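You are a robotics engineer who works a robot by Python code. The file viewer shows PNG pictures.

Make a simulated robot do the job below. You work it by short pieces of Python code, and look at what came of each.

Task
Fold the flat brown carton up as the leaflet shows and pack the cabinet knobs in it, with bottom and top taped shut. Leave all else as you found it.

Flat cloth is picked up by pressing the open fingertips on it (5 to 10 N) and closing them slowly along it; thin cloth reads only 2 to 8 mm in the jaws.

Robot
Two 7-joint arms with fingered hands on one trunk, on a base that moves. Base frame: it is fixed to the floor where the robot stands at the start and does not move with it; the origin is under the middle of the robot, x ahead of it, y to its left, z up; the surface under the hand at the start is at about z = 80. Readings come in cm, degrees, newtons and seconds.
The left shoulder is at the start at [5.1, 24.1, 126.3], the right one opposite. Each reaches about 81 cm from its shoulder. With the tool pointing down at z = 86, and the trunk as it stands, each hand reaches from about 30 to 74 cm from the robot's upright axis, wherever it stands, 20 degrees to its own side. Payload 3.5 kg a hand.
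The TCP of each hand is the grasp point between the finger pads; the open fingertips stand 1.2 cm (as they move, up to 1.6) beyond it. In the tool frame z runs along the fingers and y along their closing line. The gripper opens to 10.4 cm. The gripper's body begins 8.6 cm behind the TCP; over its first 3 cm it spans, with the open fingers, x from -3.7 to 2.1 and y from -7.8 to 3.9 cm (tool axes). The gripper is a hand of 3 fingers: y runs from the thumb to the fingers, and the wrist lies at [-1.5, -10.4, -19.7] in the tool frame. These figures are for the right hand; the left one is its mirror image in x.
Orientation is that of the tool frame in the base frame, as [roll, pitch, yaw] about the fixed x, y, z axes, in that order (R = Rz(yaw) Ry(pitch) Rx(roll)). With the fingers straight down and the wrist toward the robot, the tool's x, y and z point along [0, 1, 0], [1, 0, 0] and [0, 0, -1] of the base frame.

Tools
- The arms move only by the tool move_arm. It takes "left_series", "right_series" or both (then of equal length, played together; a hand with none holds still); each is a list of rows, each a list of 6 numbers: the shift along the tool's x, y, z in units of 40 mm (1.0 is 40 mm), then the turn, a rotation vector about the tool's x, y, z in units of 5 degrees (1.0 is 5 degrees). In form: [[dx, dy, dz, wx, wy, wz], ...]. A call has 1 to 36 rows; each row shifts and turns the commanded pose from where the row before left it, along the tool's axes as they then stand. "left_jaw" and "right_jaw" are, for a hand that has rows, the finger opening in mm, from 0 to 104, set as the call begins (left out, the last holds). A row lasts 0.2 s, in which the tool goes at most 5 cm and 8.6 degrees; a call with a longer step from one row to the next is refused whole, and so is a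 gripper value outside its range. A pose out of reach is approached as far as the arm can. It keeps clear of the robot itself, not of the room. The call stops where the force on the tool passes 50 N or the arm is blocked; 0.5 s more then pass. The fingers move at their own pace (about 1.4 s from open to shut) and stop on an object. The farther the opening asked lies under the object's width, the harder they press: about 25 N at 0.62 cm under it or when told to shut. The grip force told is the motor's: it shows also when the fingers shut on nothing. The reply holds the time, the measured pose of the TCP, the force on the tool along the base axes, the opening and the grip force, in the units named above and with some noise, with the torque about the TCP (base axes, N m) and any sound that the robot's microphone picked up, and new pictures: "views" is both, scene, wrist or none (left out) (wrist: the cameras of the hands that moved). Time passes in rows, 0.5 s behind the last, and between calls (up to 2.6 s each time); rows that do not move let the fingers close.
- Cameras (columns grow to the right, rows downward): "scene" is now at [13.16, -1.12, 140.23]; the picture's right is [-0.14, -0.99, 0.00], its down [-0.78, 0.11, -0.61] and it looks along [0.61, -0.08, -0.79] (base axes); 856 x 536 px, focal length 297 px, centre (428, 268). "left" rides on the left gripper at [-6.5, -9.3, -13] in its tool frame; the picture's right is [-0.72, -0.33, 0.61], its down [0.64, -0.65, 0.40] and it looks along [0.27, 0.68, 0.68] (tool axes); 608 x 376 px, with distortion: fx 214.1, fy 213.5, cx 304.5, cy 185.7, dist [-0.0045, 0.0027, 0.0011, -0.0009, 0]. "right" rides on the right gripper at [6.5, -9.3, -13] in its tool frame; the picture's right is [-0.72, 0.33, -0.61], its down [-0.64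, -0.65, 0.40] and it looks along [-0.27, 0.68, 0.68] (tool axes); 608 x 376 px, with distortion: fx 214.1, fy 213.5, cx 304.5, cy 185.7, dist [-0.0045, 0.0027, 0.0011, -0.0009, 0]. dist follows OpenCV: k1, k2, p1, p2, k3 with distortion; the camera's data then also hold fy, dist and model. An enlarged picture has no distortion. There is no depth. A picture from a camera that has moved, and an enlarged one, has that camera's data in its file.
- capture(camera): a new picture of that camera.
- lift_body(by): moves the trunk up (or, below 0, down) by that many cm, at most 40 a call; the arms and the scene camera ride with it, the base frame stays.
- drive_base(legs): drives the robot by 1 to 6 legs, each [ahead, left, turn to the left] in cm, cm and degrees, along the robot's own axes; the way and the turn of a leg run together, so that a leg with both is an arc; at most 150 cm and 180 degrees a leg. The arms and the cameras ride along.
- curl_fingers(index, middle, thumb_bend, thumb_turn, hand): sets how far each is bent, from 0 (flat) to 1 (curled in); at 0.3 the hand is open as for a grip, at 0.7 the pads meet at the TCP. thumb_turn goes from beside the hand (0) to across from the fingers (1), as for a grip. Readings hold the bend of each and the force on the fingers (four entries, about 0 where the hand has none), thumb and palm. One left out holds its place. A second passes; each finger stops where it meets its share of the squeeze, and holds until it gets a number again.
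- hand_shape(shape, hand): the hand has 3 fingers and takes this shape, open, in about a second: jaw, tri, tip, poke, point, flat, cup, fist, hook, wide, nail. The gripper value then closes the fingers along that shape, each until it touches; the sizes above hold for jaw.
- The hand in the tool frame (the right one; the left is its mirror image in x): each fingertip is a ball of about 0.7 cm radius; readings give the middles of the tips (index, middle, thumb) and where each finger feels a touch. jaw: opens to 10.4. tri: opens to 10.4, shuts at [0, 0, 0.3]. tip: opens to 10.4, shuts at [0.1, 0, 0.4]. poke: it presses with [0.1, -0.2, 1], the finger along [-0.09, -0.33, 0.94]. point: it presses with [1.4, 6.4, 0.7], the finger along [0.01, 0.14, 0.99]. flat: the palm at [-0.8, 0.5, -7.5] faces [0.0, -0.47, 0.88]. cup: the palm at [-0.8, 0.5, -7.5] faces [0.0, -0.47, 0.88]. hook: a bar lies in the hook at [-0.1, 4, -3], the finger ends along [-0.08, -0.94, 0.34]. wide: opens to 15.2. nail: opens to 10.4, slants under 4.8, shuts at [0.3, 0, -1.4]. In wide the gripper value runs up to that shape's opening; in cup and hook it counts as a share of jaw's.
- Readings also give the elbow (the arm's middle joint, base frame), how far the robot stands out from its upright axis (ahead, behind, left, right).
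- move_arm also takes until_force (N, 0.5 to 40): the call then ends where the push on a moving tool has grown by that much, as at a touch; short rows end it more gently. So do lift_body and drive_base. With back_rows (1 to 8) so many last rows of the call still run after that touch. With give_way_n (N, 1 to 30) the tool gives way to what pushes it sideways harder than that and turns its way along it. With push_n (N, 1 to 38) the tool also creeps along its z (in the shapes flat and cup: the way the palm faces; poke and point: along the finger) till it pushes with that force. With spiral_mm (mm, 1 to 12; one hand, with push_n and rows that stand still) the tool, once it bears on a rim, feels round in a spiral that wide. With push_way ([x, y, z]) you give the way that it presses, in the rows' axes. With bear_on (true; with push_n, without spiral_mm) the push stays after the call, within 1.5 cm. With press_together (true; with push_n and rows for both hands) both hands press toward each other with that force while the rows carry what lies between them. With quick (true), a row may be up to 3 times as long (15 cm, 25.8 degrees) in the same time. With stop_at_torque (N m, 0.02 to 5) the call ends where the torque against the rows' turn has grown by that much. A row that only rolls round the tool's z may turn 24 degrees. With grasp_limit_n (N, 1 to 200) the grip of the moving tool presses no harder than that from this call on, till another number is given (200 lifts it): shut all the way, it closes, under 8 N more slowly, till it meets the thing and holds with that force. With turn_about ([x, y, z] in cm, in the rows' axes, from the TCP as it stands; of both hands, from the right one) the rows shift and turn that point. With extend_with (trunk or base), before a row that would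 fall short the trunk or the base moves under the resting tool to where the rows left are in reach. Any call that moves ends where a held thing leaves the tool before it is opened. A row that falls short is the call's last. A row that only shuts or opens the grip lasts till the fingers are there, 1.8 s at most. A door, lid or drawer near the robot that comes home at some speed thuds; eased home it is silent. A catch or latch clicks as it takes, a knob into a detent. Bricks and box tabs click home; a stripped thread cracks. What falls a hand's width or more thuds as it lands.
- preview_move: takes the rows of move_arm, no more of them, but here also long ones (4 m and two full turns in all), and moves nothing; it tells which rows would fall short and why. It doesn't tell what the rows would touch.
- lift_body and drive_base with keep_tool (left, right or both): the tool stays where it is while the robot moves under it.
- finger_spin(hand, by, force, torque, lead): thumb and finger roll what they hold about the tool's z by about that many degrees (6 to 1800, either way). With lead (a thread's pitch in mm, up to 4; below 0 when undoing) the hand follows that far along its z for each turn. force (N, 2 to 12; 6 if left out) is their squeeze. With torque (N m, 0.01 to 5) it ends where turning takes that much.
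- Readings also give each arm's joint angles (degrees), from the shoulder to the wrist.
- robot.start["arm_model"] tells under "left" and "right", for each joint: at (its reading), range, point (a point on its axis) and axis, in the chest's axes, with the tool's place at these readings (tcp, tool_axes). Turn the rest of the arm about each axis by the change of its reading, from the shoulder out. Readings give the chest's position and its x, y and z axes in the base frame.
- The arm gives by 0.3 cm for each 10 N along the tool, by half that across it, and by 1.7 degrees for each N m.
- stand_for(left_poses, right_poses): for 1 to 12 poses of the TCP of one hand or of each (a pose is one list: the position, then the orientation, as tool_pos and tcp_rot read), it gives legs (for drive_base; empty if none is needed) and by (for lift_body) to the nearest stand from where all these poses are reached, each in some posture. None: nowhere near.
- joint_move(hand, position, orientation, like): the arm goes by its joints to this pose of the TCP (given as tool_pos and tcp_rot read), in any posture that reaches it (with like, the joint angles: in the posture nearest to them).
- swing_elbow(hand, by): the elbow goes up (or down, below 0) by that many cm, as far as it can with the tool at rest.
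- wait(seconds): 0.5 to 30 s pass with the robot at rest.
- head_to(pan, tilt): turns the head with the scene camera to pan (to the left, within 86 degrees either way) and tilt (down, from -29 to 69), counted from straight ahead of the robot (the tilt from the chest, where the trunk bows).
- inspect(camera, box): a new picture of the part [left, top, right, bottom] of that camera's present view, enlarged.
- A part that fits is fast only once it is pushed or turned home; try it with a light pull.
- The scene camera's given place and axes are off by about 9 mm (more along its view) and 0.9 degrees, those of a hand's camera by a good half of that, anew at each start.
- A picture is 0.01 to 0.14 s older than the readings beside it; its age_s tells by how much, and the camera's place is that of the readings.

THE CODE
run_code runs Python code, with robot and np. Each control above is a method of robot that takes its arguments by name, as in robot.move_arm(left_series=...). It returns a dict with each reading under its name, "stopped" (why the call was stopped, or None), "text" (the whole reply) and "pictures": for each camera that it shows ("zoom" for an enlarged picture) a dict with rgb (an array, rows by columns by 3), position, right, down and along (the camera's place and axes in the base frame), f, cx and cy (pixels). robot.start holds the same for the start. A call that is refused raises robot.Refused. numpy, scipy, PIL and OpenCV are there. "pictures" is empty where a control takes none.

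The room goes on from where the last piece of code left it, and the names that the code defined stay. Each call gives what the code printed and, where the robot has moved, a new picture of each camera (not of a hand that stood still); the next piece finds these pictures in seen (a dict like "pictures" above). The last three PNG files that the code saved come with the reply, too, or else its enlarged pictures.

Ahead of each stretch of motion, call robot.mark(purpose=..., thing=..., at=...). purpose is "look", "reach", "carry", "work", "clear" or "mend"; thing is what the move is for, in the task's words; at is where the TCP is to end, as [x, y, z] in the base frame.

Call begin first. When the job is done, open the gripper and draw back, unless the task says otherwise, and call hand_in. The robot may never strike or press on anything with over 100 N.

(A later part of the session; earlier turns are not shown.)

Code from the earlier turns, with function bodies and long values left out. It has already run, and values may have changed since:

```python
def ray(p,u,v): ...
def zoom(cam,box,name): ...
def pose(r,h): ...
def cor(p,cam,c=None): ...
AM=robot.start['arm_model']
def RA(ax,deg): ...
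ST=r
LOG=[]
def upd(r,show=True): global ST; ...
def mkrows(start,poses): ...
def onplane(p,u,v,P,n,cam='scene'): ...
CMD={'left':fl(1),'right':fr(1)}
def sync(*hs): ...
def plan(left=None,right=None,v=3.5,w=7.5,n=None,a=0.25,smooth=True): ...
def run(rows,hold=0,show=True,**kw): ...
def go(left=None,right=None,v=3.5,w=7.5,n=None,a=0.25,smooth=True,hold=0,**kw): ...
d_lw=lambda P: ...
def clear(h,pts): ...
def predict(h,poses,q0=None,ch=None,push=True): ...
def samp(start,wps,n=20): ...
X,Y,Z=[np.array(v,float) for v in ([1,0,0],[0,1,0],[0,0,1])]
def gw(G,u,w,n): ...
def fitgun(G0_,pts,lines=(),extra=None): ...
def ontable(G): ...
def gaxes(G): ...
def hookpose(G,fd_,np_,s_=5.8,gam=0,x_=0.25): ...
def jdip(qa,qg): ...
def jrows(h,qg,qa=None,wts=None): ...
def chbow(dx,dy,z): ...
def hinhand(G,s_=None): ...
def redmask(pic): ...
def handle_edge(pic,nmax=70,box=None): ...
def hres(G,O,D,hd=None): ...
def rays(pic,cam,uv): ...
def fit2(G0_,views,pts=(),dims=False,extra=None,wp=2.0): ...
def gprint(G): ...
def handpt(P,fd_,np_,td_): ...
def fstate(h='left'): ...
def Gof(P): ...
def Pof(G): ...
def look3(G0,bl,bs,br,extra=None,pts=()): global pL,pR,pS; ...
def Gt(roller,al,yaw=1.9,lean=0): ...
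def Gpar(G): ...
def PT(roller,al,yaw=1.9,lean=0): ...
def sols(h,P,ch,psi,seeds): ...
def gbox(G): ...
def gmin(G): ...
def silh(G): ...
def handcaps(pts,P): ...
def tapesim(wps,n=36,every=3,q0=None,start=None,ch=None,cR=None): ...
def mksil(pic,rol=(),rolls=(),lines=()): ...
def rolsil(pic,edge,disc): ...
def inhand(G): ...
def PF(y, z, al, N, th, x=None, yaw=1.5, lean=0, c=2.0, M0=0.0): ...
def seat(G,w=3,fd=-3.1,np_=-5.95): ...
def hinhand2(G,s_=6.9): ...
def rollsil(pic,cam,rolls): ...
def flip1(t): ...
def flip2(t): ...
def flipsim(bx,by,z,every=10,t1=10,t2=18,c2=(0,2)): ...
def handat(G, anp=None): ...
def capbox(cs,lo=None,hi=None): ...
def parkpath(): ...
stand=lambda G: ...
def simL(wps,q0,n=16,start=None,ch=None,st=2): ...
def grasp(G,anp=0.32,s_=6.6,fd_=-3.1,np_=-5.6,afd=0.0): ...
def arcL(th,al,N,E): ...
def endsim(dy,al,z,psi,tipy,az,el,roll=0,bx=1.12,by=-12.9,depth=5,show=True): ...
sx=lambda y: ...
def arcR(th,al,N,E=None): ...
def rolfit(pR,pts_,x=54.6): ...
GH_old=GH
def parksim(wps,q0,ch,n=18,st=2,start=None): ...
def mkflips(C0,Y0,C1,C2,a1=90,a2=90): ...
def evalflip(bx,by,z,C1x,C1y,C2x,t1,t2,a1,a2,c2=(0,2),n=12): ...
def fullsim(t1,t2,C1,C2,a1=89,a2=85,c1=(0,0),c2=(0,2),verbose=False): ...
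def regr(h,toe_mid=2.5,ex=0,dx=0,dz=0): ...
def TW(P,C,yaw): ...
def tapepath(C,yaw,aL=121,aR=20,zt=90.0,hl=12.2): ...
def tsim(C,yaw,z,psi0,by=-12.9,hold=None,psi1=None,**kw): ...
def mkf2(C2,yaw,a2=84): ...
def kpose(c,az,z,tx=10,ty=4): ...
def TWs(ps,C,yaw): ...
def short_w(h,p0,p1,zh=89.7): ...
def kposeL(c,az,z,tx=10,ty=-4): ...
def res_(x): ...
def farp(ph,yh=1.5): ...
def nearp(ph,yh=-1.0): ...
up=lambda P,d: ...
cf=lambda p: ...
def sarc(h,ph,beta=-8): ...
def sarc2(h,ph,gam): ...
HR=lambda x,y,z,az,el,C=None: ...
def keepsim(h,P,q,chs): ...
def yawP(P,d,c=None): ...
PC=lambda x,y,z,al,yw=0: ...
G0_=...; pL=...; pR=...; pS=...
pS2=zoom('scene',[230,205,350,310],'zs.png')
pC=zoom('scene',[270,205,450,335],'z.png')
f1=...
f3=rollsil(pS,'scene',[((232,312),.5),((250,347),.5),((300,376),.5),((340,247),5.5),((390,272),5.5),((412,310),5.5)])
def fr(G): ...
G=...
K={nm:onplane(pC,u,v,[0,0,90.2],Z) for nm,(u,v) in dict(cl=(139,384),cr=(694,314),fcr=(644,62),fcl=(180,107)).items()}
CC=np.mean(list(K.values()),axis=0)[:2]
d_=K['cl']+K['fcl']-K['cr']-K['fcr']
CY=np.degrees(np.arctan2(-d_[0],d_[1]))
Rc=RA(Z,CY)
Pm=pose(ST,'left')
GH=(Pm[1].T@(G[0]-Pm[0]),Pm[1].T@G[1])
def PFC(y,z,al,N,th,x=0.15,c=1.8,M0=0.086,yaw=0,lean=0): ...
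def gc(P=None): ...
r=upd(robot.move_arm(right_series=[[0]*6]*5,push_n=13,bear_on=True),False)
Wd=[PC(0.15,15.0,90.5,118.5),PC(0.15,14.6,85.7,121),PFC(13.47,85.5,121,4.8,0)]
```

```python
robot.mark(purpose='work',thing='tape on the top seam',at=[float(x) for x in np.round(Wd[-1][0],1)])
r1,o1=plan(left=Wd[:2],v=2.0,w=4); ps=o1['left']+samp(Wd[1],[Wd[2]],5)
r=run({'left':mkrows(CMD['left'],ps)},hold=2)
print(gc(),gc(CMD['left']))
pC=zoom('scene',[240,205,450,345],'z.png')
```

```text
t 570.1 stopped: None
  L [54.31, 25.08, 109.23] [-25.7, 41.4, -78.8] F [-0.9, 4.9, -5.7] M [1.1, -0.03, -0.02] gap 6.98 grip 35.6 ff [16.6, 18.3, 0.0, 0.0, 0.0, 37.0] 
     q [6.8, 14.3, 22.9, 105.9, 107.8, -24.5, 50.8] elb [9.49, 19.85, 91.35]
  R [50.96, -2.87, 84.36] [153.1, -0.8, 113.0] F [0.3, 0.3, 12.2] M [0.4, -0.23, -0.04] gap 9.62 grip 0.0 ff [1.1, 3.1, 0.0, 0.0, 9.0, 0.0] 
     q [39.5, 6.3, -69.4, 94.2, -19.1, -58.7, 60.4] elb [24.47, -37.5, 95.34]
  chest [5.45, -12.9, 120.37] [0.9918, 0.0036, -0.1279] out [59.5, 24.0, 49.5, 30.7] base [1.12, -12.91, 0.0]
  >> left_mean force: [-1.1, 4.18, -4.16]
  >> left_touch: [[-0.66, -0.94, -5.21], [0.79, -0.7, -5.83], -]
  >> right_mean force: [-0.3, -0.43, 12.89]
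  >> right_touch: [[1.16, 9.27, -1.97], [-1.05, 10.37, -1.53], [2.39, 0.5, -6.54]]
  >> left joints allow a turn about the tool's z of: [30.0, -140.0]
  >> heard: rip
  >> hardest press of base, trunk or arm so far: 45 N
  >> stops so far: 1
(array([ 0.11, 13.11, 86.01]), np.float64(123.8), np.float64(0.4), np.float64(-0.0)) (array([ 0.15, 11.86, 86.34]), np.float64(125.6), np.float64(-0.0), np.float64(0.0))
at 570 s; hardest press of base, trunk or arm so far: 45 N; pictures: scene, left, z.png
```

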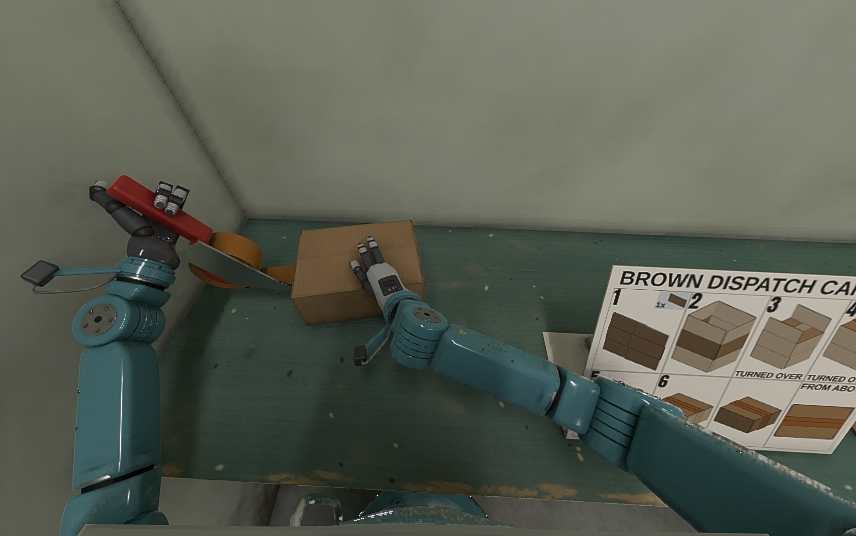

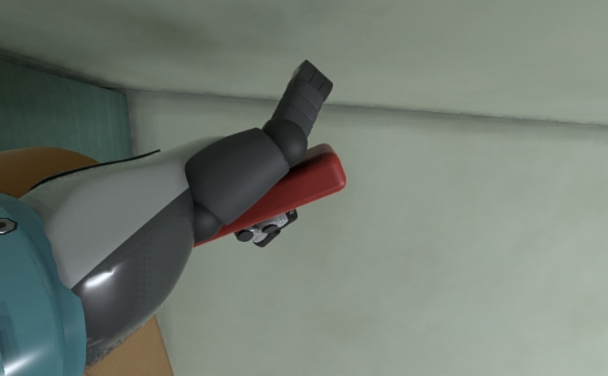

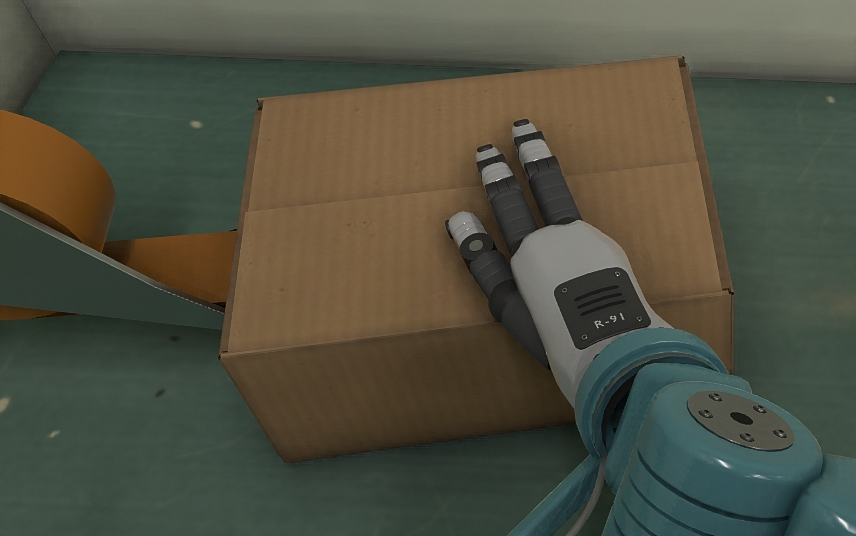

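```python
r=robot.capture(camera='scene')
from PIL import Image
Image.fromarray(r['pictures']['scene']['rgb']).save('s0.png')
print({k:v for k,v in ST.items() if k not in('text','pictures')})
print(gc(), gc(CMD['left']))
```

```text
{'stopped': None, 'time': 570.1, 'left_tool_pos': [54.31, 25.08, 109.23], 'left_tcp_rot': [-25.7, 41.4, -78.8], 'left_ft_force': [-0.9, 4.9, -5.7], 'left_mean force': [-1.1, 4.18, -4.16], 'left_moment': [1.1, -0.03, -0.02], 'left_finger_gap': 6.98, 'left_gripper_force': 35.6, 'left_shape': 'fingers', 'left_bend': [0.95, 0.99, 0.89, 0.03], 'left_finger forces': [16.6, 18.3, 0.0, 0.0, 0.0, 37.0], 'left_fingertips': [[-0.35, -1.14, -5.02], [0.89, -0.94, -5.5], [-7.25, 3.42, -7.06]], 'left_touch': [[-0.66, -0.94, -5.21], [0.79, -0.7, -5.83], None], 'left_joint angles': [6.8, 14.3, 22.9, 105.9, 107.8, -24.5, 50.8], 'left_elbow': [9.49, 19.85, 91.35], 'right_tool_pos': [50.96, -2.87, 84.36], 'right_tcp_rot': [153.1, -0.8, 113.0], 'right_ft_force': [0.3, 0.3, 12.2], 'right_mean force': [-0.3, -0.43, 12.89], 'right_still pressing with': 13, 'right_moment': [0.4, -0.23, -0.04], 'right_finger_gap': 9.62, 'right_gripper_force': 0.0, 'right_shape': 'flat', 'right_bend': [0.0, 0.0, 0.71, 0.0], 'right_finger forces': [1.1, 3.1, 0.0, 0.0, 9.0, 0.0], 'right_fingertips': [[1.22, 9.61, -2.52], [-1.12, 10.65, -1.98], [3.57, 5.83, -4.62]], 'right_touch': [[1.16, 9.27, -1.97], [-1.05, 10.37, -1.53], [2.39, 0.5, -6.54]], 'right_joint angles': [39.5, 6.3, -69.4, 94.2, -19.1, -58.7, 60.4], 'right_elbow': [24.47, -37.5, 95.34], "left joints allow a turn about the tool's z of": [30.0, -140.0], 'trunk travel left (down, up)': [-29.8, 45.6], 'robot x, y, heading': [1.12, -12.91, 0.0], 'stands out': [59.5, 24.0, 49.5, 30.7], 'chest position': [5.45, -12.9, 120.37], 'chest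 axes': [[0.9918, 0.0036, -0.1279], [-0.0037, 1.0, -0.0004], [0.1279, 0.0008, 0.9918]], 'head pan, tilt': [0.0, 50.0], 'heard': 'rip', 'hardest press of base, trunk or arm so far': '45 N', 'stops so far': 1}
(array([ 0.11, 13.11, 86.01]), np.float64(123.8), np.float64(0.4), np.float64(-0.0)) (array([ 0.15, 11.86, 86.34]), np.float64(125.6), np.float64(-0.0), np.float64(0.0))
at 570 s; hardest press of base, trunk or arm so far: 45 N; pictures: s0.png
```

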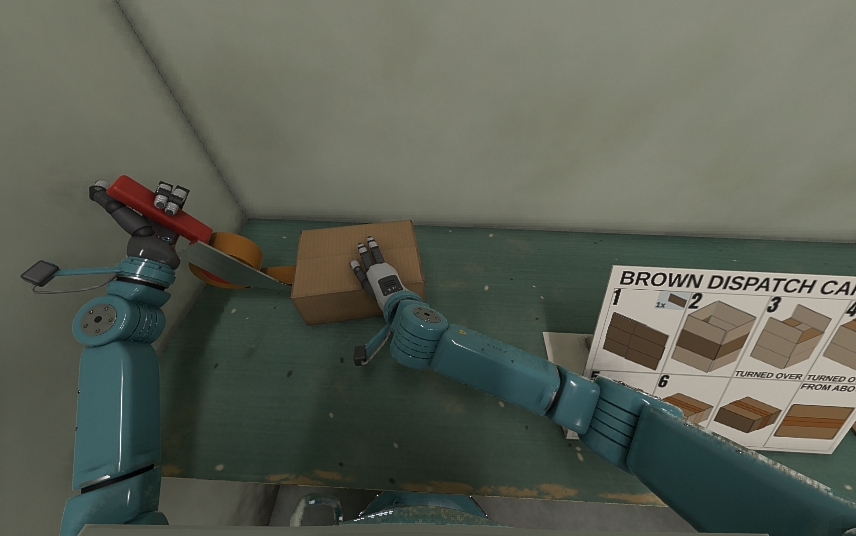

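```python
def cor_pt(th,m=0.0,cy=12.25,cz=90.3): 
    t=np.radians(th); return cy+(1.22+m)*np.cos(t), cz+(1.22+m)*np.sin(t)
W1=[PFC(13.47,88,121,5,0),PFC(13.47,90.2,121,5,0),PFC(*cor_pt(30,0.1),120.5,4,30),PFC(*cor_pt(59,0.2),120,3,59),PFC(12.2,91.68,119,5,90),PFC(8,91.72,110,6,90),PFC(3.5,91.75,102,6,90)]
for w in W1: print(gc(w))
q=tapesim(W1,n=24,every=2)
ps=samp(CMD['left'],W1,24)
pr=predict('left',ps)
print([ (round(clear('left',x[3])['lwall'],1)) for x in pr])
# hand / handle to left wall
for P,x in list(zip(ps,pr))[::4]:
    hc=handcaps(x[3],P); print(min((round(min(d_lw(c[1]),d_lw(c[2]))-c[3],1),c[0]) for c in hc))
```

```text
(array([ 0.15, 11.79, 88.88]), np.float64(125.8), np.float64(0.0), np.float64(0.0))
(array([ 0.15, 11.79, 91.08]), np.float64(125.8), np.float64(0.0), np.float64(0.0))
(array([ 0.15, 12.47, 91.31]), np.float64(123.0), np.float64(0.0), np.float64(-0.0))
(array([ 0.15, 12.75, 91.48]), np.float64(120.5), np.float64(0.0), np.float64(-0.0))
(array([ 0.15, 12.78, 91.1 ]), np.float64(117.0), np.float64(0.0), np.float64(-0.0))
(array([ 0.15,  8.6 , 91.19]), np.float64(108.1), np.float64(0.0), np.float64(-0.0))
(array([ 0.15,  3.96, 91.35]), np.float64(100.6), np.float64(0.0), np.float64(-0.0))
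1 [53.89 13.18 88.67] 125.8 [  7  18  20 109 104 -19  59] psi 20 elb [10. 22. 92.] wr [ 35.  28. 100.] aa 8.8 roller thumb leaf 48.2 
3 [53.89 13.17 91.  ] 125.8 [  6  26  16 112  99 -12  71] psi 29 elb [ 9. 25. 93.] wr [ 35.  28. 103.] aa 8.5 roller thumb leaf 48.3 
5 [53.75 13.99 91.43] 121.9 [  4  36  11 114  84  -4  89] psi 40 elb [ 9. 29. 96.] wr [ 35.  28. 104.] aa 9.3 roller thumb leaf 49.1 
7 [53.71 14.17 91.22] 118.1 [  7  30  14 115  73 -12  93] psi 32 elb [10. 27. 94.] wr [ 36.  28. 105.] aa 9.5 roller thumb leaf 49.2 
9 [53.82 13.57 91.04] 115.4 [  9  26  14 117  66 -17  95] psi 27 elb [11. 25. 93.] wr [ 36.  26. 106.] aa 8.9 roller thumb leaf 48.7 
11 [54.   12.55 91.06] 113.1 [ 11  22  13 118  59 -21  96] psi 23 elb [12. 23. 93.] wr [ 36.  25. 106.] aa 7.8 roller thumb leaf 47.7 
13 [54.21 11.42 91.13] 110.9 [ 13  19  12 120  53 -25  97] psi 18 elb [13. 21. 92.] wr [ 36.  23. 107.] aa 6.7 roller thumb leaf 46.6 
15 [54.41 10.28 91.19] 108.6 [ 15  16  11 121  47 -28  98] psi 15 elb [14. 20. 92.] wr [ 37.  21. 108.] aa 5.5 roller thumb leaf 45.5 
17 [54.62  9.12 91.22] 106.6 [ 16  13   9 122  43 -31  98] psi 12 elb [15. 18. 92.] wr [ 37.  19. 108.] aa 4.3 roller thumb leaf 44.4 
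19 [54.83  7.92 91.26] 104.6 [ 18  10   7 123  38 -33  97] psi 9 elb [15. 17. 91.] wr [ 37.  18. 109.] aa 3.1 roller thumb leaf 43.3 
21 [55.05  6.7  91.31] 102.6 [ 19   7   5 123  34 -35  97] psi 7 elb [16. 15. 91.] wr [ 38.  16. 109.] aa 1.9 roller thumb leaf 42.1 
23 [55.28  5.46 91.35] 100.6 [ 20   5   3 123  29 -37  96] psi 4 elb [17. 14. 91.] wr [ 38.  14. 110.] aa 0.7 roller thumb leaf 41.0 
[np.float64(4.4), np.float64(4.4), np.float64(4.4), np.float64(4.4), np.float64(4.3), np.float64(4.1), np.float64(4.7), np.float64(5.1), np.float64(5.6), np.float64(6.3), np.float64(7.1), np.float64(7.9), np.float64(8.8), np.float64(9.6), np.float64(10.5), np.float64(11.4), np.float64(12.3), np.float64(13.1), np.float64(14.0), np.float64(14.9), np.float64(15.8), np.float64(16.1), np.float64(16.1), np.float64(16.2)]
(np.float64(1.2), 'thumb')
(np.float64(1.5), 'thumb')
(np.float64(4.5), 'thumb')
(np.float64(8.7), 'thumb')
(np.float64(13.2), 'thumb')
(np.float64(16.5), 'elb')
at 570 s; hardest press of base, trunk or arm so far: 45 N; pictures: none, as the robot has not moved
```

```python
W1=[PFC(13.47,88,119,4.6,0),PFC(13.47,90.1,116,4.6,0),PFC(*cor_pt(30,0.1),115,4,30),PFC(*cor_pt(62,0.2),114,3,62),PFC(12.1,91.68,112.5,5,90),PFC(8,91.72,107,6,90),PFC(4.0,91.75,101,6,90)]
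for w in W1: print(gc(w))
q=tapesim(W1,n=24,every=2)
```

```text
(array([ 0.15, 11.9 , 88.76]), np.float64(123.5), np.float64(0.0), np.float64(0.0))
(array([ 0.15, 11.87, 90.78]), np.float64(120.4), np.float64(0.0), np.float64(-0.0))
(array([ 0.15, 12.41, 91.25]), np.float64(117.6), np.float64(0.0), np.float64(0.0))
(array([ 0.15, 12.72, 91.48]), np.float64(114.4), np.float64(0.0), np.float64(-0.0))
(array([ 0.15, 12.64, 91.2 ]), np.float64(110.8), np.float64(0.0), np.float64(-0.0))
(array([ 0.15,  8.55, 91.25]), np.float64(105.3), np.float64(0.0), np.float64(-0.0))
(array([ 0.15,  4.44, 91.36]), np.float64(99.7), np.float64(0.0), np.float64(-0.0))
1 [53.87 13.3  88.07] 124.1 [  7  18  19 109 104 -19  59] psi 21 elb [10. 22. 92.] wr [ 36.  28. 100.] aa 9.0 roller thumb leaf 48.3 
3 [53.87 13.29 89.64] 122.3 [  6  26  14 112  96 -12  70] psi 29 elb [ 9. 25. 93.] wr [ 36.  28. 102.] aa 8.7 roller thumb leaf 48.4 
5 [53.86 13.34 90.89] 119.9 [  6  32  11 115  73  -8  95] psi 35 elb [ 9. 28. 95.] wr [ 36.  27. 104.] aa 8.6 roller thumb leaf 48.4 
7 [53.75 13.94 91.41] 116.3 [  8  28  14 117  67 -15  97] psi 30 elb [10. 26. 94.] wr [ 36.  27. 106.] aa 9.2 roller thumb leaf 49.0 
9 [53.73 14.09 91.35] 112.7 [ 10  26  14 118  61 -19  98] psi 27 elb [11. 25. 94.] wr [ 36.  26. 107.] aa 9.4 roller thumb leaf 49.2 
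11 [53.82 13.56 91.18] 110.0 [ 11  24  13 119  56 -23  98] psi 24 elb [12. 24. 93.] wr [ 36.  25. 107.] aa 8.9 roller thumb leaf 48.7 
13 [54.04 12.33 91.19] 108.3 [ 13  21  12 121  51 -26  99] psi 20 elb [13. 22. 93.] wr [ 36.  23. 108.] aa 7.6 roller thumb leaf 47.5 
15 [54.28 10.98 91.22] 106.6 [ 15  17  10 122  46 -29  99] psi 17 elb [14. 21. 92.] wr [ 37.  21. 108.] aa 6.2 roller thumb leaf 46.2 
17 [54.52  9.68 91.25] 104.9 [ 16  14   8 123  41 -31  99] psi 14 elb [15. 19. 92.] wr [ 37.  20. 109.] aa 4.9 roller thumb leaf 44.9 
19 [54.74  8.43 91.28] 103.2 [ 18  12   6 123  37 -33  99] psi 11 elb [15. 18. 92.] wr [ 37.  18. 109.] aa 3.7 roller thumb leaf 43.8 
21 [54.97  7.18 91.32] 101.4 [ 19   9   4 124  32 -35  99] psi 8 elb [16. 16. 92.] wr [ 38.  16. 109.] aa 2.4 roller thumb leaf 42.6 
23 [55.19  5.93 91.36] 99.7 [ 20   6   2 124  28 -37  98] psi 6 elb [17. 15. 92.] wr [ 38.  14. 110.] aa 1.1 roller thumb leaf 41.4
at 570 s; hardest press of base, trunk or arm so far: 45 N; pictures: none, as the robot has not moved
```

```python
print(AM['left']['range'])
robot.mark(purpose='work',thing='tape gun along the top seam',at=[float(x) for x in W1[5][0]])
r=go(left=W1[:5]+[PFC(10.5,91.72,110,6,90)],v=0.7,w=3)
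print(gc(),gc(CMD['left'])); fstate()
p=zoom('scene',[200,170,460,333],'z1.png')
```

```text
[[-66.0, 170.0], [-23.0, 147.0], [-147.0, 147.0], [2.0, 144.0], [-164.0, 164.0], [-115.0, 115.0], [-172.0, 172.0]]
t 575.8 stopped: None
  L [55.76, 17.05, 116.9] [-25.8, 58.4, -79.1] F [-0.9, 5.0, 4.3] M [0.82, 0.31, -0.15] gap 6.8 grip 28.0 ff [16.8, 11.9, 0.0, 0.1, 3.6, 23.6] 
     q [13.6, 19.9, 13.9, 121.2, 52.6, -29.1, 95.9] elb [13.38, 21.92, 92.51]
  R [51.05, -2.82, 84.41] [152.5, -0.5, 112.7] F [2.1, -1.3, 13.1] M [0.4, -0.33, 0.13] gap 0.0 grip 0.0 ff [5.9, 3.6, 0.1, 0.0, 5.0, 0.0] 
     q [39.2, 6.1, -69.4, 93.8, -20.3, -58.5, 60.9] elb [24.57, -37.31, 94.88]
  chest [5.54, -12.93, 120.45] [0.9919, 0.0037, -0.1273] out [59.5, 24.0, 42.0, 30.6] base [1.12, -12.91, 0.0]
  >> left_touch: [[-0.58, -0.95, -5.41], [0.92, -0.59, -5.91], [-3.8, -1.37, -7.05]]
  >> right_touch: [[1.16, 9.31, -1.9], [-1.14, 10.3, -1.42], [2.22, 0.52, -6.61]]
  >> left joints allow a turn about the tool's z of: [360.0, -160.0]
  >> heard: rip, rip
  >> hardest press of base, trunk or arm so far: 45 N
  >> stops so far: 1
(array([-0.04, 12.2 , 91.69]), np.float64(106.8), np.float64(0.2), np.float64(0.2)) (array([ 0.15, 11.1 , 91.19]), np.float64(108.1), np.float64(-0.0), np.float64(-0.0))
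bend [0.95, 0.99, 0.88, 0.05] fd [-3.3 -3.3 -0.3] np [-3.9 -4.4 -7.5] x [-0.45  1.05 -7.31] ff [16.8, 11.9, 0.0, 0.1, 3.6, 23.6]
  touch fd,np,x [[-3.4, -4.3, -0.58], [-3.3, -4.9, 0.92], [-4.5, -5.6, -3.8]]
at 576 s; hardest press of base, trunk or arm so far: 45 N; pictures: scene, right, left, z1.png
```

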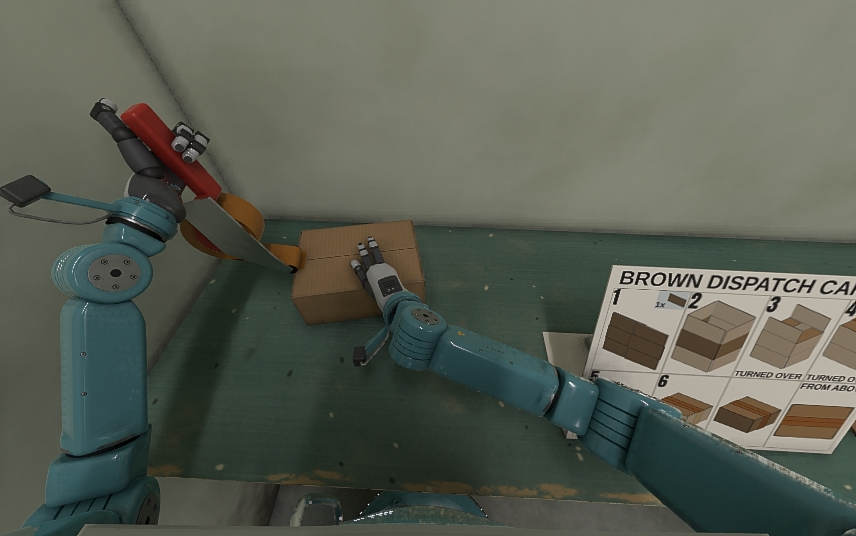

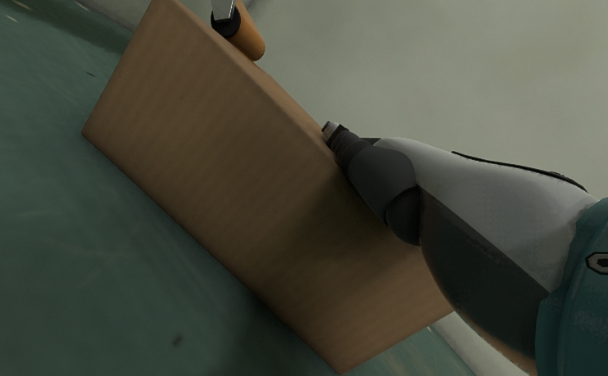

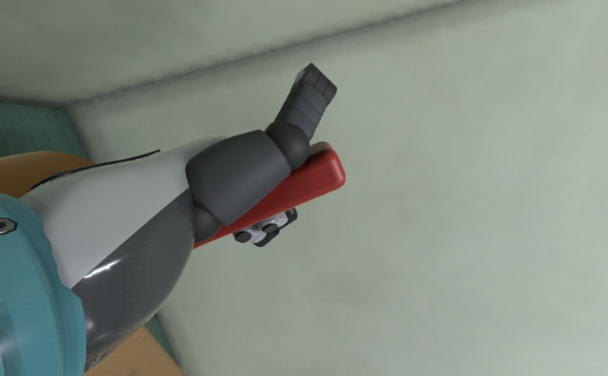

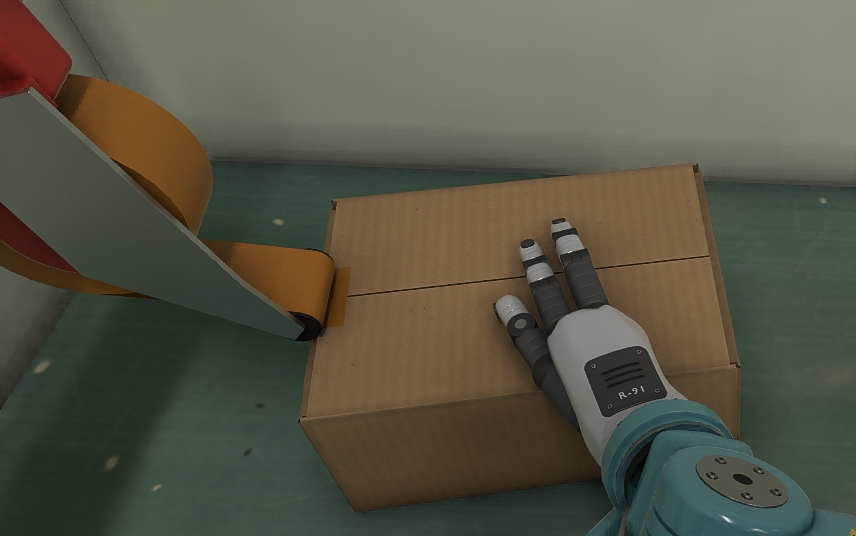

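```python
W2=[PFC(9.3,91.9,108,6,90),PFC(7,91.85,105,6,90),PFC(4.2,91.8,101,6,90)]
robot.mark(purpose='work',thing='tape gun along the top seam',at=[float(x) for x in W2[-1][0]])
r=go(left=W2,v=0.8,w=3)
print(gc(),gc(CMD['left'])); fstate()
p=zoom('scene',[200,170,460,333],'z1.png')
```

```text
t 579.5 stopped: None
  L [57.71, 6.68, 116.98] [-25.5, 65.3, -78.8] F [0.0, 0.2, -4.2] M [-0.21, -0.19, -0.05] gap 6.85 grip 29.9 ff [15.7, 17.5, 0.0, 0.0, 10.7, 15.9] 
     q [20.1, 12.7, -0.9, 124.4, 23.3, -34.8, 108.6] elb [16.75, 17.82, 92.08]
  R [50.96, -2.84, 84.39] [153.0, -0.7, 112.8] F [0.8, 1.1, 11.9] M [0.27, -0.21, 0.0] gap 9.59 grip 0.1 ff [2.0, 4.4, 0.0, 0.0, 6.4, 0.1] 
     q [39.4, 6.2, -69.3, 94.1, -19.5, -58.9, 60.5] elb [24.51, -37.7, 95.19]
  chest [5.43, -12.93, 120.45] [0.9917, 0.0037, -0.1284] out [59.5, 24.0, 36.2, 30.7] base [1.12, -12.91, 0.0]
  >> left_touch: [[-0.63, -0.84, -5.38], [0.81, -0.68, -5.94], [-3.99, -1.34, -7.11]]
  >> right_touch: [[1.18, 9.42, -1.97], [-1.1, 10.35, -1.41], [2.5, 0.38, -6.55]]
  >> left joints allow a turn about the tool's z of: [360.0, -120.0]
  >> hardest press of base, trunk or arm so far: 45 N
  >> stops so far: 1
(array([ 0.06,  4.7 , 91.58]), np.float64(99.9), np.float64(0.2), np.float64(0.2)) (array([ 0.15,  4.64, 91.41]), np.float64(99.7), np.float64(-0.0), np.float64(0.0))
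bend [0.96, 0.99, 0.88, 0.05] fd [-3.3 -3.3 -0.3] np [-4.  -4.6 -7.7] x [-0.53  0.97 -7.35] ff [15.7, 17.5, 0.0, 0.0, 10.7, 15.9]
  touch fd,np,x [[-3.3, -4.4, -0.63], [-3.4, -4.9, 0.81], [-4.5, -5.6, -3.99]]
at 579 s; hardest press of base, trunk or arm so far: 45 N; pictures: scene, right, left, z1.png
```

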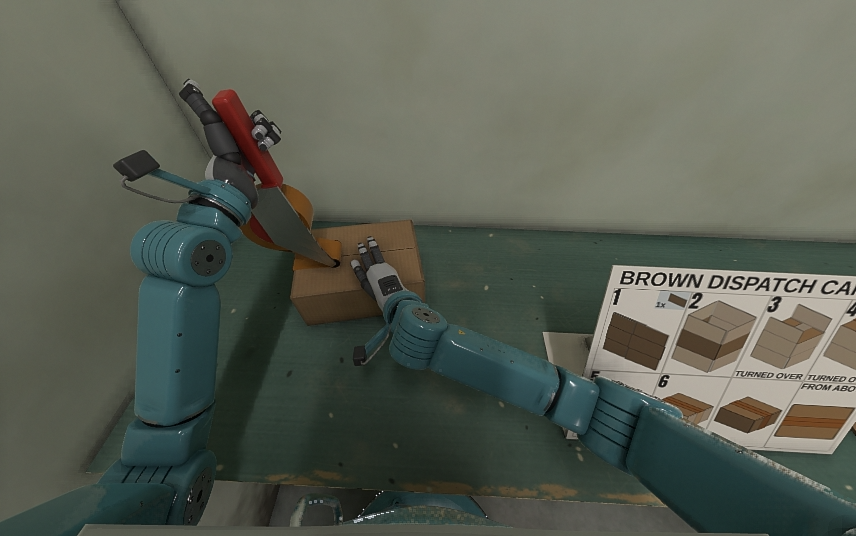

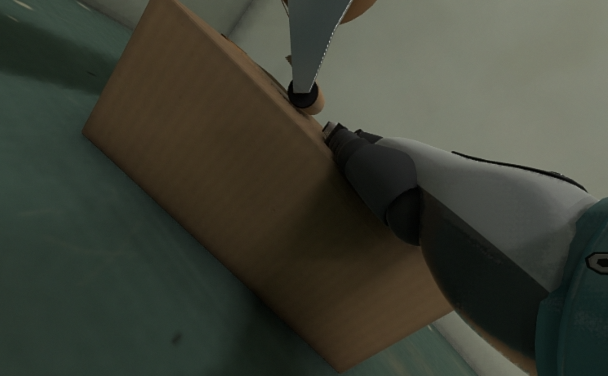

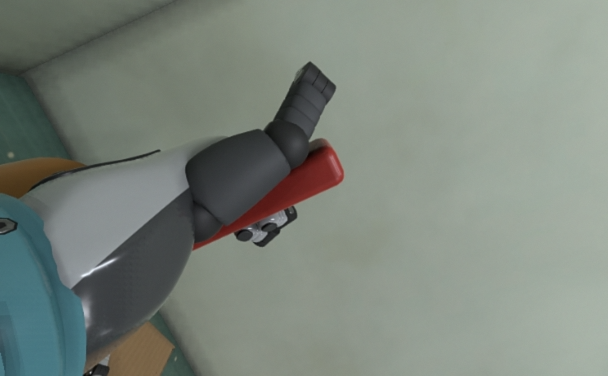

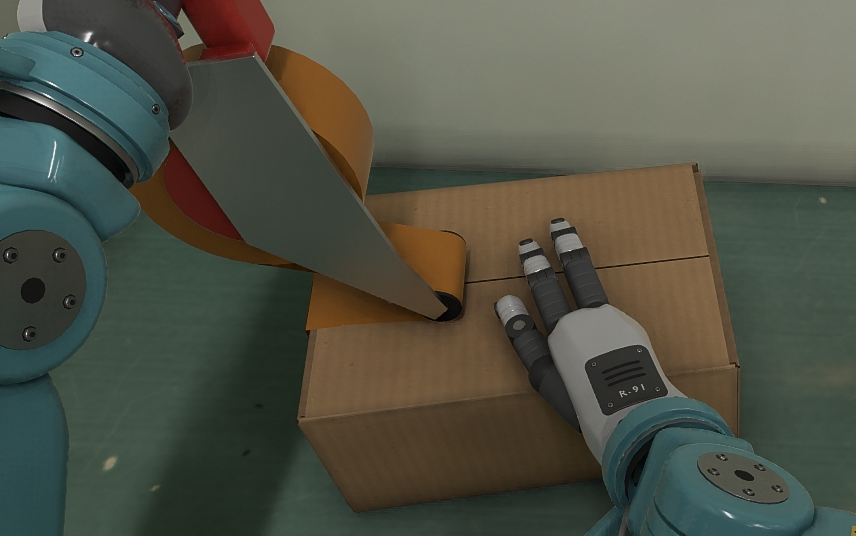

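```python
p=zoom('right',[190,0,370,140],'z1.png')
p=zoom('scene',[275,220,375,290],'z2.png')
print(ST['text'])
```

```text
time: 579.5
left_tool_pos: [57.71, 6.68, 116.98]
left_tcp_rot: [-25.5, 65.3, -78.8]
left_ft_force: [0.0, 0.2, -4.2]
left_moment: [-0.21, -0.19, -0.05]
left_finger_gap: 6.85
left_gripper_force: 29.9
left_shape: fingers
left_bend: [0.96, 0.99, 0.88, 0.05]
left_finger forces: [15.7, 17.5, 0.0, 0.0, 10.7, 15.9]
left_fingertips: [[-0.53, -1.02, -5.13], [0.97, -0.76, -5.59], [-7.35, 3.35, -6.89]]
left_touch: [[-0.63, -0.84, -5.38], [0.81, -0.68, -5.94], [-3.99, -1.34, -7.11]]
left_joint angles: [20.1, 12.7, -0.9, 124.4, 23.3, -34.8, 108.6]
left_elbow: [16.75, 17.82, 92.08]
right_tool_pos: [50.96, -2.84, 84.39]
right_tcp_rot: [153.0, -0.7, 112.8]
right_ft_force: [0.8, 1.1, 11.9]
right_still pressing with: 13
right_moment: [0.27, -0.21, 0.0]
right_finger_gap: 9.59
right_gripper_force: 0.1
right_shape: flat
right_bend: [0.0, 0.0, 0.72, 0.0]
right_finger forces: [2.0, 4.4, 0.0, 0.0, 6.4, 0.1]
right_fingertips: [[1.17, 9.54, -2.48], [-0.99, 10.61, -2.03], [3.5, 5.83, -4.68]]
right_touch: [[1.18, 9.42, -1.97], [-1.1, 10.35, -1.41], [2.5, 0.38, -6.55]]
right_joint angles: [39.4, 6.2, -69.3, 94.1, -19.5, -58.9, 60.5]
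right_elbow: [24.51, -37.7, 95.19]
left joints allow a turn about the tool's z of: [360.0, -120.0]
trunk travel left (down, up): [-29.8, 45.6]
robot x, y, heading: [1.12, -12.91, 0.0]
stands out: [59.5, 24.0, 36.2, 30.7]
chest position: [5.43, -12.93, 120.45]
chest axes: [[0.9917, 0.0037, -0.1284], [-0.0037, 1.0, 0.0001], [0.1284, 0.0004, 0.9917]]
head pan, tilt: [0.0, 50.0]
hardest press of base, trunk or arm so far: 45 N
stops so far: 1
at 579 s; hardest press of base, trunk or arm so far: 45 N; pictures: z1.png, z2.png
```

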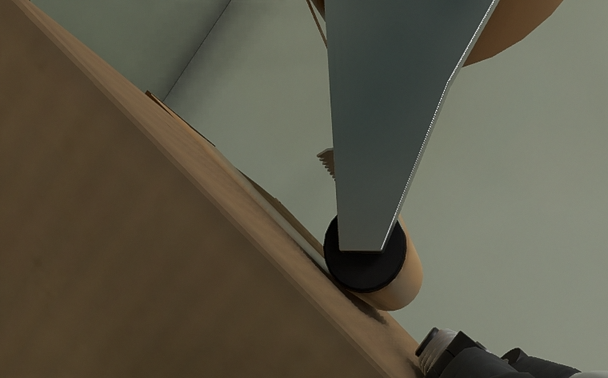

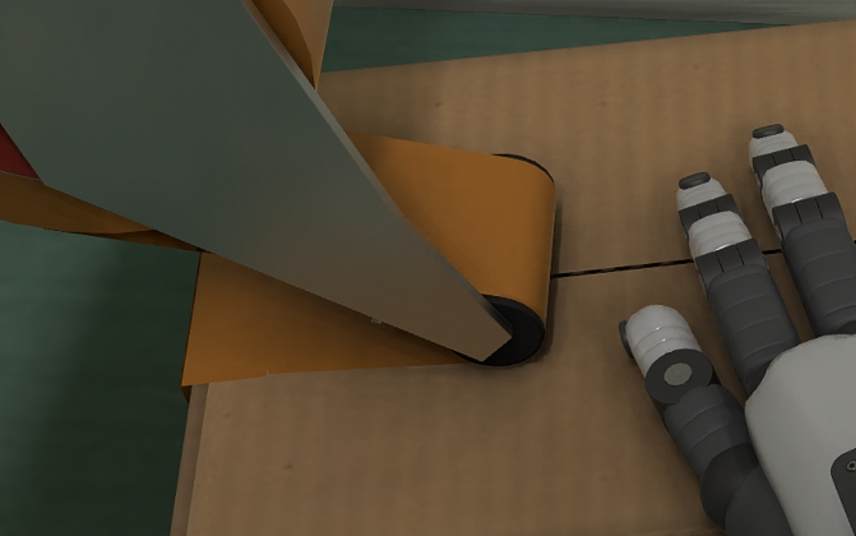

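```python
Wb=[PFC(6,91.75,102,0,90),PFC(10.3,91.8,107,0,90),PFC(10.6,91.4,107,6,90)]
for w in Wb: print(gc(w))
q=tapesim(Wb,n=12,every=4)
robot.mark(purpose='mend',thing='tape gun back to the stuck end of the tape',at=[float(x) for x in Wb[-1][0]])
r=go(left=Wb,v=1.2,w=3,hold=2)
print(gc(),gc(CMD['left'])); fstate()
p=zoom('right',[190,0,370,140],'z1.png')
p=zoom('scene',[275,220,375,290],'z2.png')
```

```text
(array([ 0.15,  6.19, 91.71]), np.float64(101.5), np.float64(0.0), np.float64(-0.0))
(array([ 0.15, 10.42, 91.76]), np.float64(106.7), np.float64(0.0), np.float64(-0.0))
(array([ 0.15, 11.15, 90.93]), np.float64(105.3), np.float64(0.0), np.float64(-0.0))
3 [54.76  8.33 91.72] 102.2 [ 18  17   2 124  30 -31 110] psi 18 elb [16. 20. 93.] wr [ 37.  17. 110.] aa 3.5 roller thumb leaf 43.7 
7 [54.26 11.1  91.76] 104.8 [ 15  24   6 123  37 -27 111] psi 24 elb [14. 23. 93.] wr [ 37.  21. 109.] aa 6.3 roller thumb leaf 46.3 
11 [54.01 12.54 90.93] 105.3 [ 13  27   7 121  41 -23 110] psi 28 elb [13. 25. 94.] wr [ 37.  23. 108.] aa 7.8 roller thumb leaf 47.7 
t 583.0 stopped: None
  L [56.09, 15.53, 116.37] [-25.9, 59.5, -79.1] F [-0.5, -0.2, -1.3] M [-0.18, -0.09, -0.03] gap 6.96 grip 20.2 ff [13.1, 11.5, 0.1, 0.0, 6.3, 9.0] 
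     q [12.7, 25.9, 8.1, 121.8, 42.2, -24.0, 108.9] elb [12.73, 24.75, 93.78]
  R [50.85, -2.8, 84.4] [152.9, -0.5, 112.6] F [0.9, 0.1, 12.8] M [0.3, -0.26, -0.02] gap 9.59 grip 0.2 ff [1.6, 4.2, 0.1, 0.0, 7.5, 0.0] 
     q [39.3, 6.1, -69.4, 94.1, -19.8, -59.1, 60.5] elb [24.22, -37.19, 95.08]
  chest [5.38, -12.9, 120.45] [0.9918, 0.0037, -0.1281] out [59.4, 24.0, 44.0, 30.6] base [1.12, -12.91, 0.0]
  >> left_mean force: [-0.12, 0.41, 0.36]
  >> left_touch: [[-0.56, -0.76, -5.54], [0.86, -0.62, -5.84], [-3.84, -1.28, -7.28]]
  >> right_mean force: [0.31, 0.15, 12.71]
  >> right_touch: [[1.12, 9.46, -1.96], [-1.19, 10.39, -1.55], [2.29, 0.59, -6.62]]
  >> left joints allow a turn about the tool's z of: [360.0, -160.0]
  >> hardest press of base, trunk or arm so far: 45 N
  >> stops so far: 1
(array([-0.01, 11.13, 91.11]), np.float64(105.7), np.float64(0.3), np.float64(0.3)) (array([ 0.15, 11.15, 90.93]), np.float64(105.3), np.float64(-0.0), np.float64(0.0))
bend [0.96, 0.99, 0.88, 0.0] fd [-3.3 -3.3 -0.3] np [-4.  -4.6 -8.1] x [-0.53  0.97 -7.29] ff [13.1, 11.5, 0.1, 0.0, 6.3, 9.0]
  touch fd,np,x [[-3.3, -4.5, -0.56], [-3.3, -4.9, 0.86], [-4.6, -5.8, -3.84]]
at 583 s; hardest press of base, trunk or arm so far: 45 N; pictures: scene, left, z1.png, z2.png
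```

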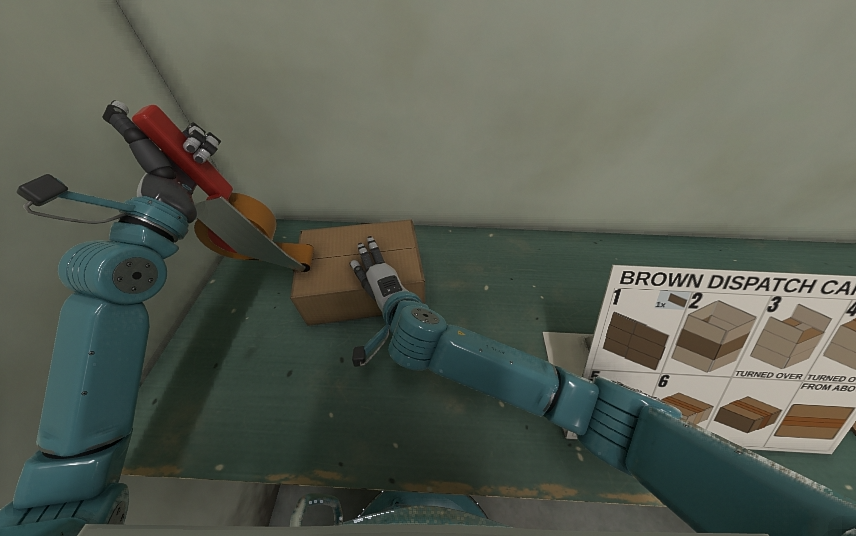

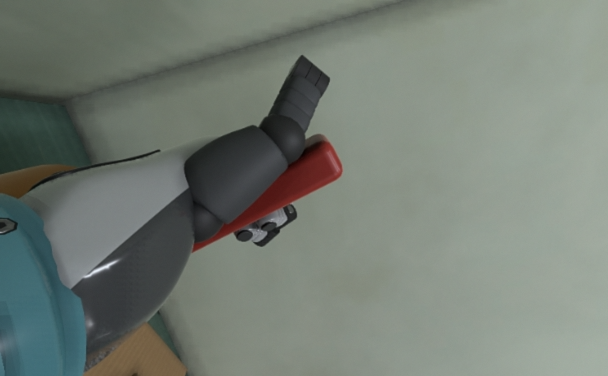

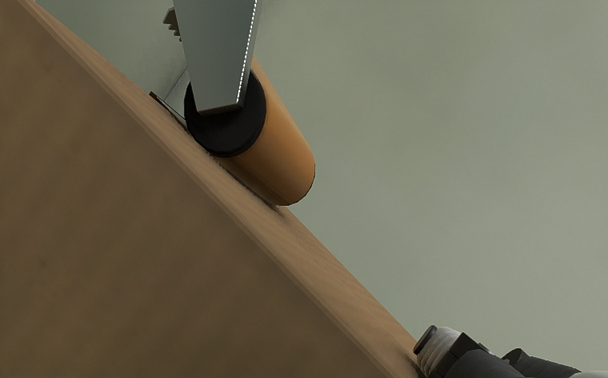

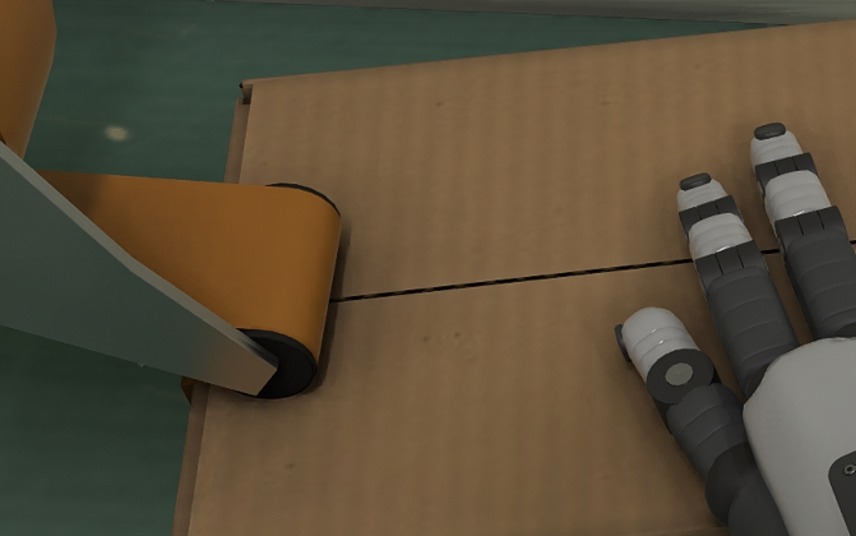

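```python
W2=[PFC(9.3,91.22,106,6,90),PFC(7,91.15,104,6,90),PFC(4.2,91.12,101,6,90)]
robot.mark(purpose='work',thing='tape gun along the top seam',at=[float(x) for x in W2[-1][0]])
r=go(left=W2,v=0.8,w=3,hold=2)
print(gc(),gc(CMD['left'])); fstate()
p=zoom('right',[190,0,370,140],'z1.png')
p=zoom('scene',[275,220,375,290],'z2.png')
```

```text
t 586.3 stopped: None
  L [57.8, 6.71, 116.58] [-25.9, 65.4, -79.3] F [-0.7, 1.2, 6.5] M [-0.09, 0.13, -0.05] gap 6.84 grip 26.6 ff [12.8, 16.7, 0.0, 0.0, 14.9, 9.6] 
     q [19.7, 12.0, -0.5, 123.8, 24.4, -34.5, 106.7] elb [16.62, 17.26, 91.99]
  R [50.93, -2.88, 84.41] [152.8, -0.6, 112.9] F [2.1, 0.0, 12.7] M [0.22, -0.25, 0.0] gap 9.59 grip 0.0 ff [1.6, 5.1, 0.0, 0.0, 5.4, 0.0] 
     q [39.4, 6.2, -69.3, 94.0, -19.5, -58.7, 60.5] elb [24.62, -37.61, 95.01]
  chest [5.49, -12.99, 120.47] [0.9918, 0.0037, -0.1275] out [59.5, 24.0, 35.8, 30.7] base [1.12, -12.91, 0.0]
  >> left_mean force: [-0.72, 0.88, 5.34]
  >> left_touch: [[-0.58, -0.8, -5.36], [0.79, -0.65, -5.94], [-4.09, -1.43, -7.2]]
  >> right_mean force: [1.73, -0.38, 12.45]
  >> right_touch: [[1.21, 9.45, -2.06], [-1.07, 10.38, -1.52], [2.44, 0.48, -6.5]]
  >> left joints allow a turn about the tool's z of: [360.0, -120.0]
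  >> heard: rip, rip, rip
  >> hardest press of base, trunk or arm so far: 45 N
  >> stops so far: 1
(array([ 0.08,  4.76, 91.19]), np.float64(99.8), np.float64(0.1), np.float64(0.3)) (array([ 0.15,  4.64, 90.73]), np.float64(99.7), np.float64(-0.0), np.float64(0.0))
bend [0.96, 0.99, 0.87, 0.04] fd [-3.3 -3.3 -0.4] np [-4.  -4.4 -7.7] x [-0.53  0.89 -7.35] ff [12.8, 16.7, 0.0, 0.0, 14.9, 9.6]
  touch fd,np,x [[-3.2, -4.4, -0.58], [-3.4, -4.9, 0.79], [-4.7, -5.7, -4.09]]
at 586 s; hardest press of base, trunk or arm so far: 45 N; pictures: scene, left, z1.png, z2.png
```

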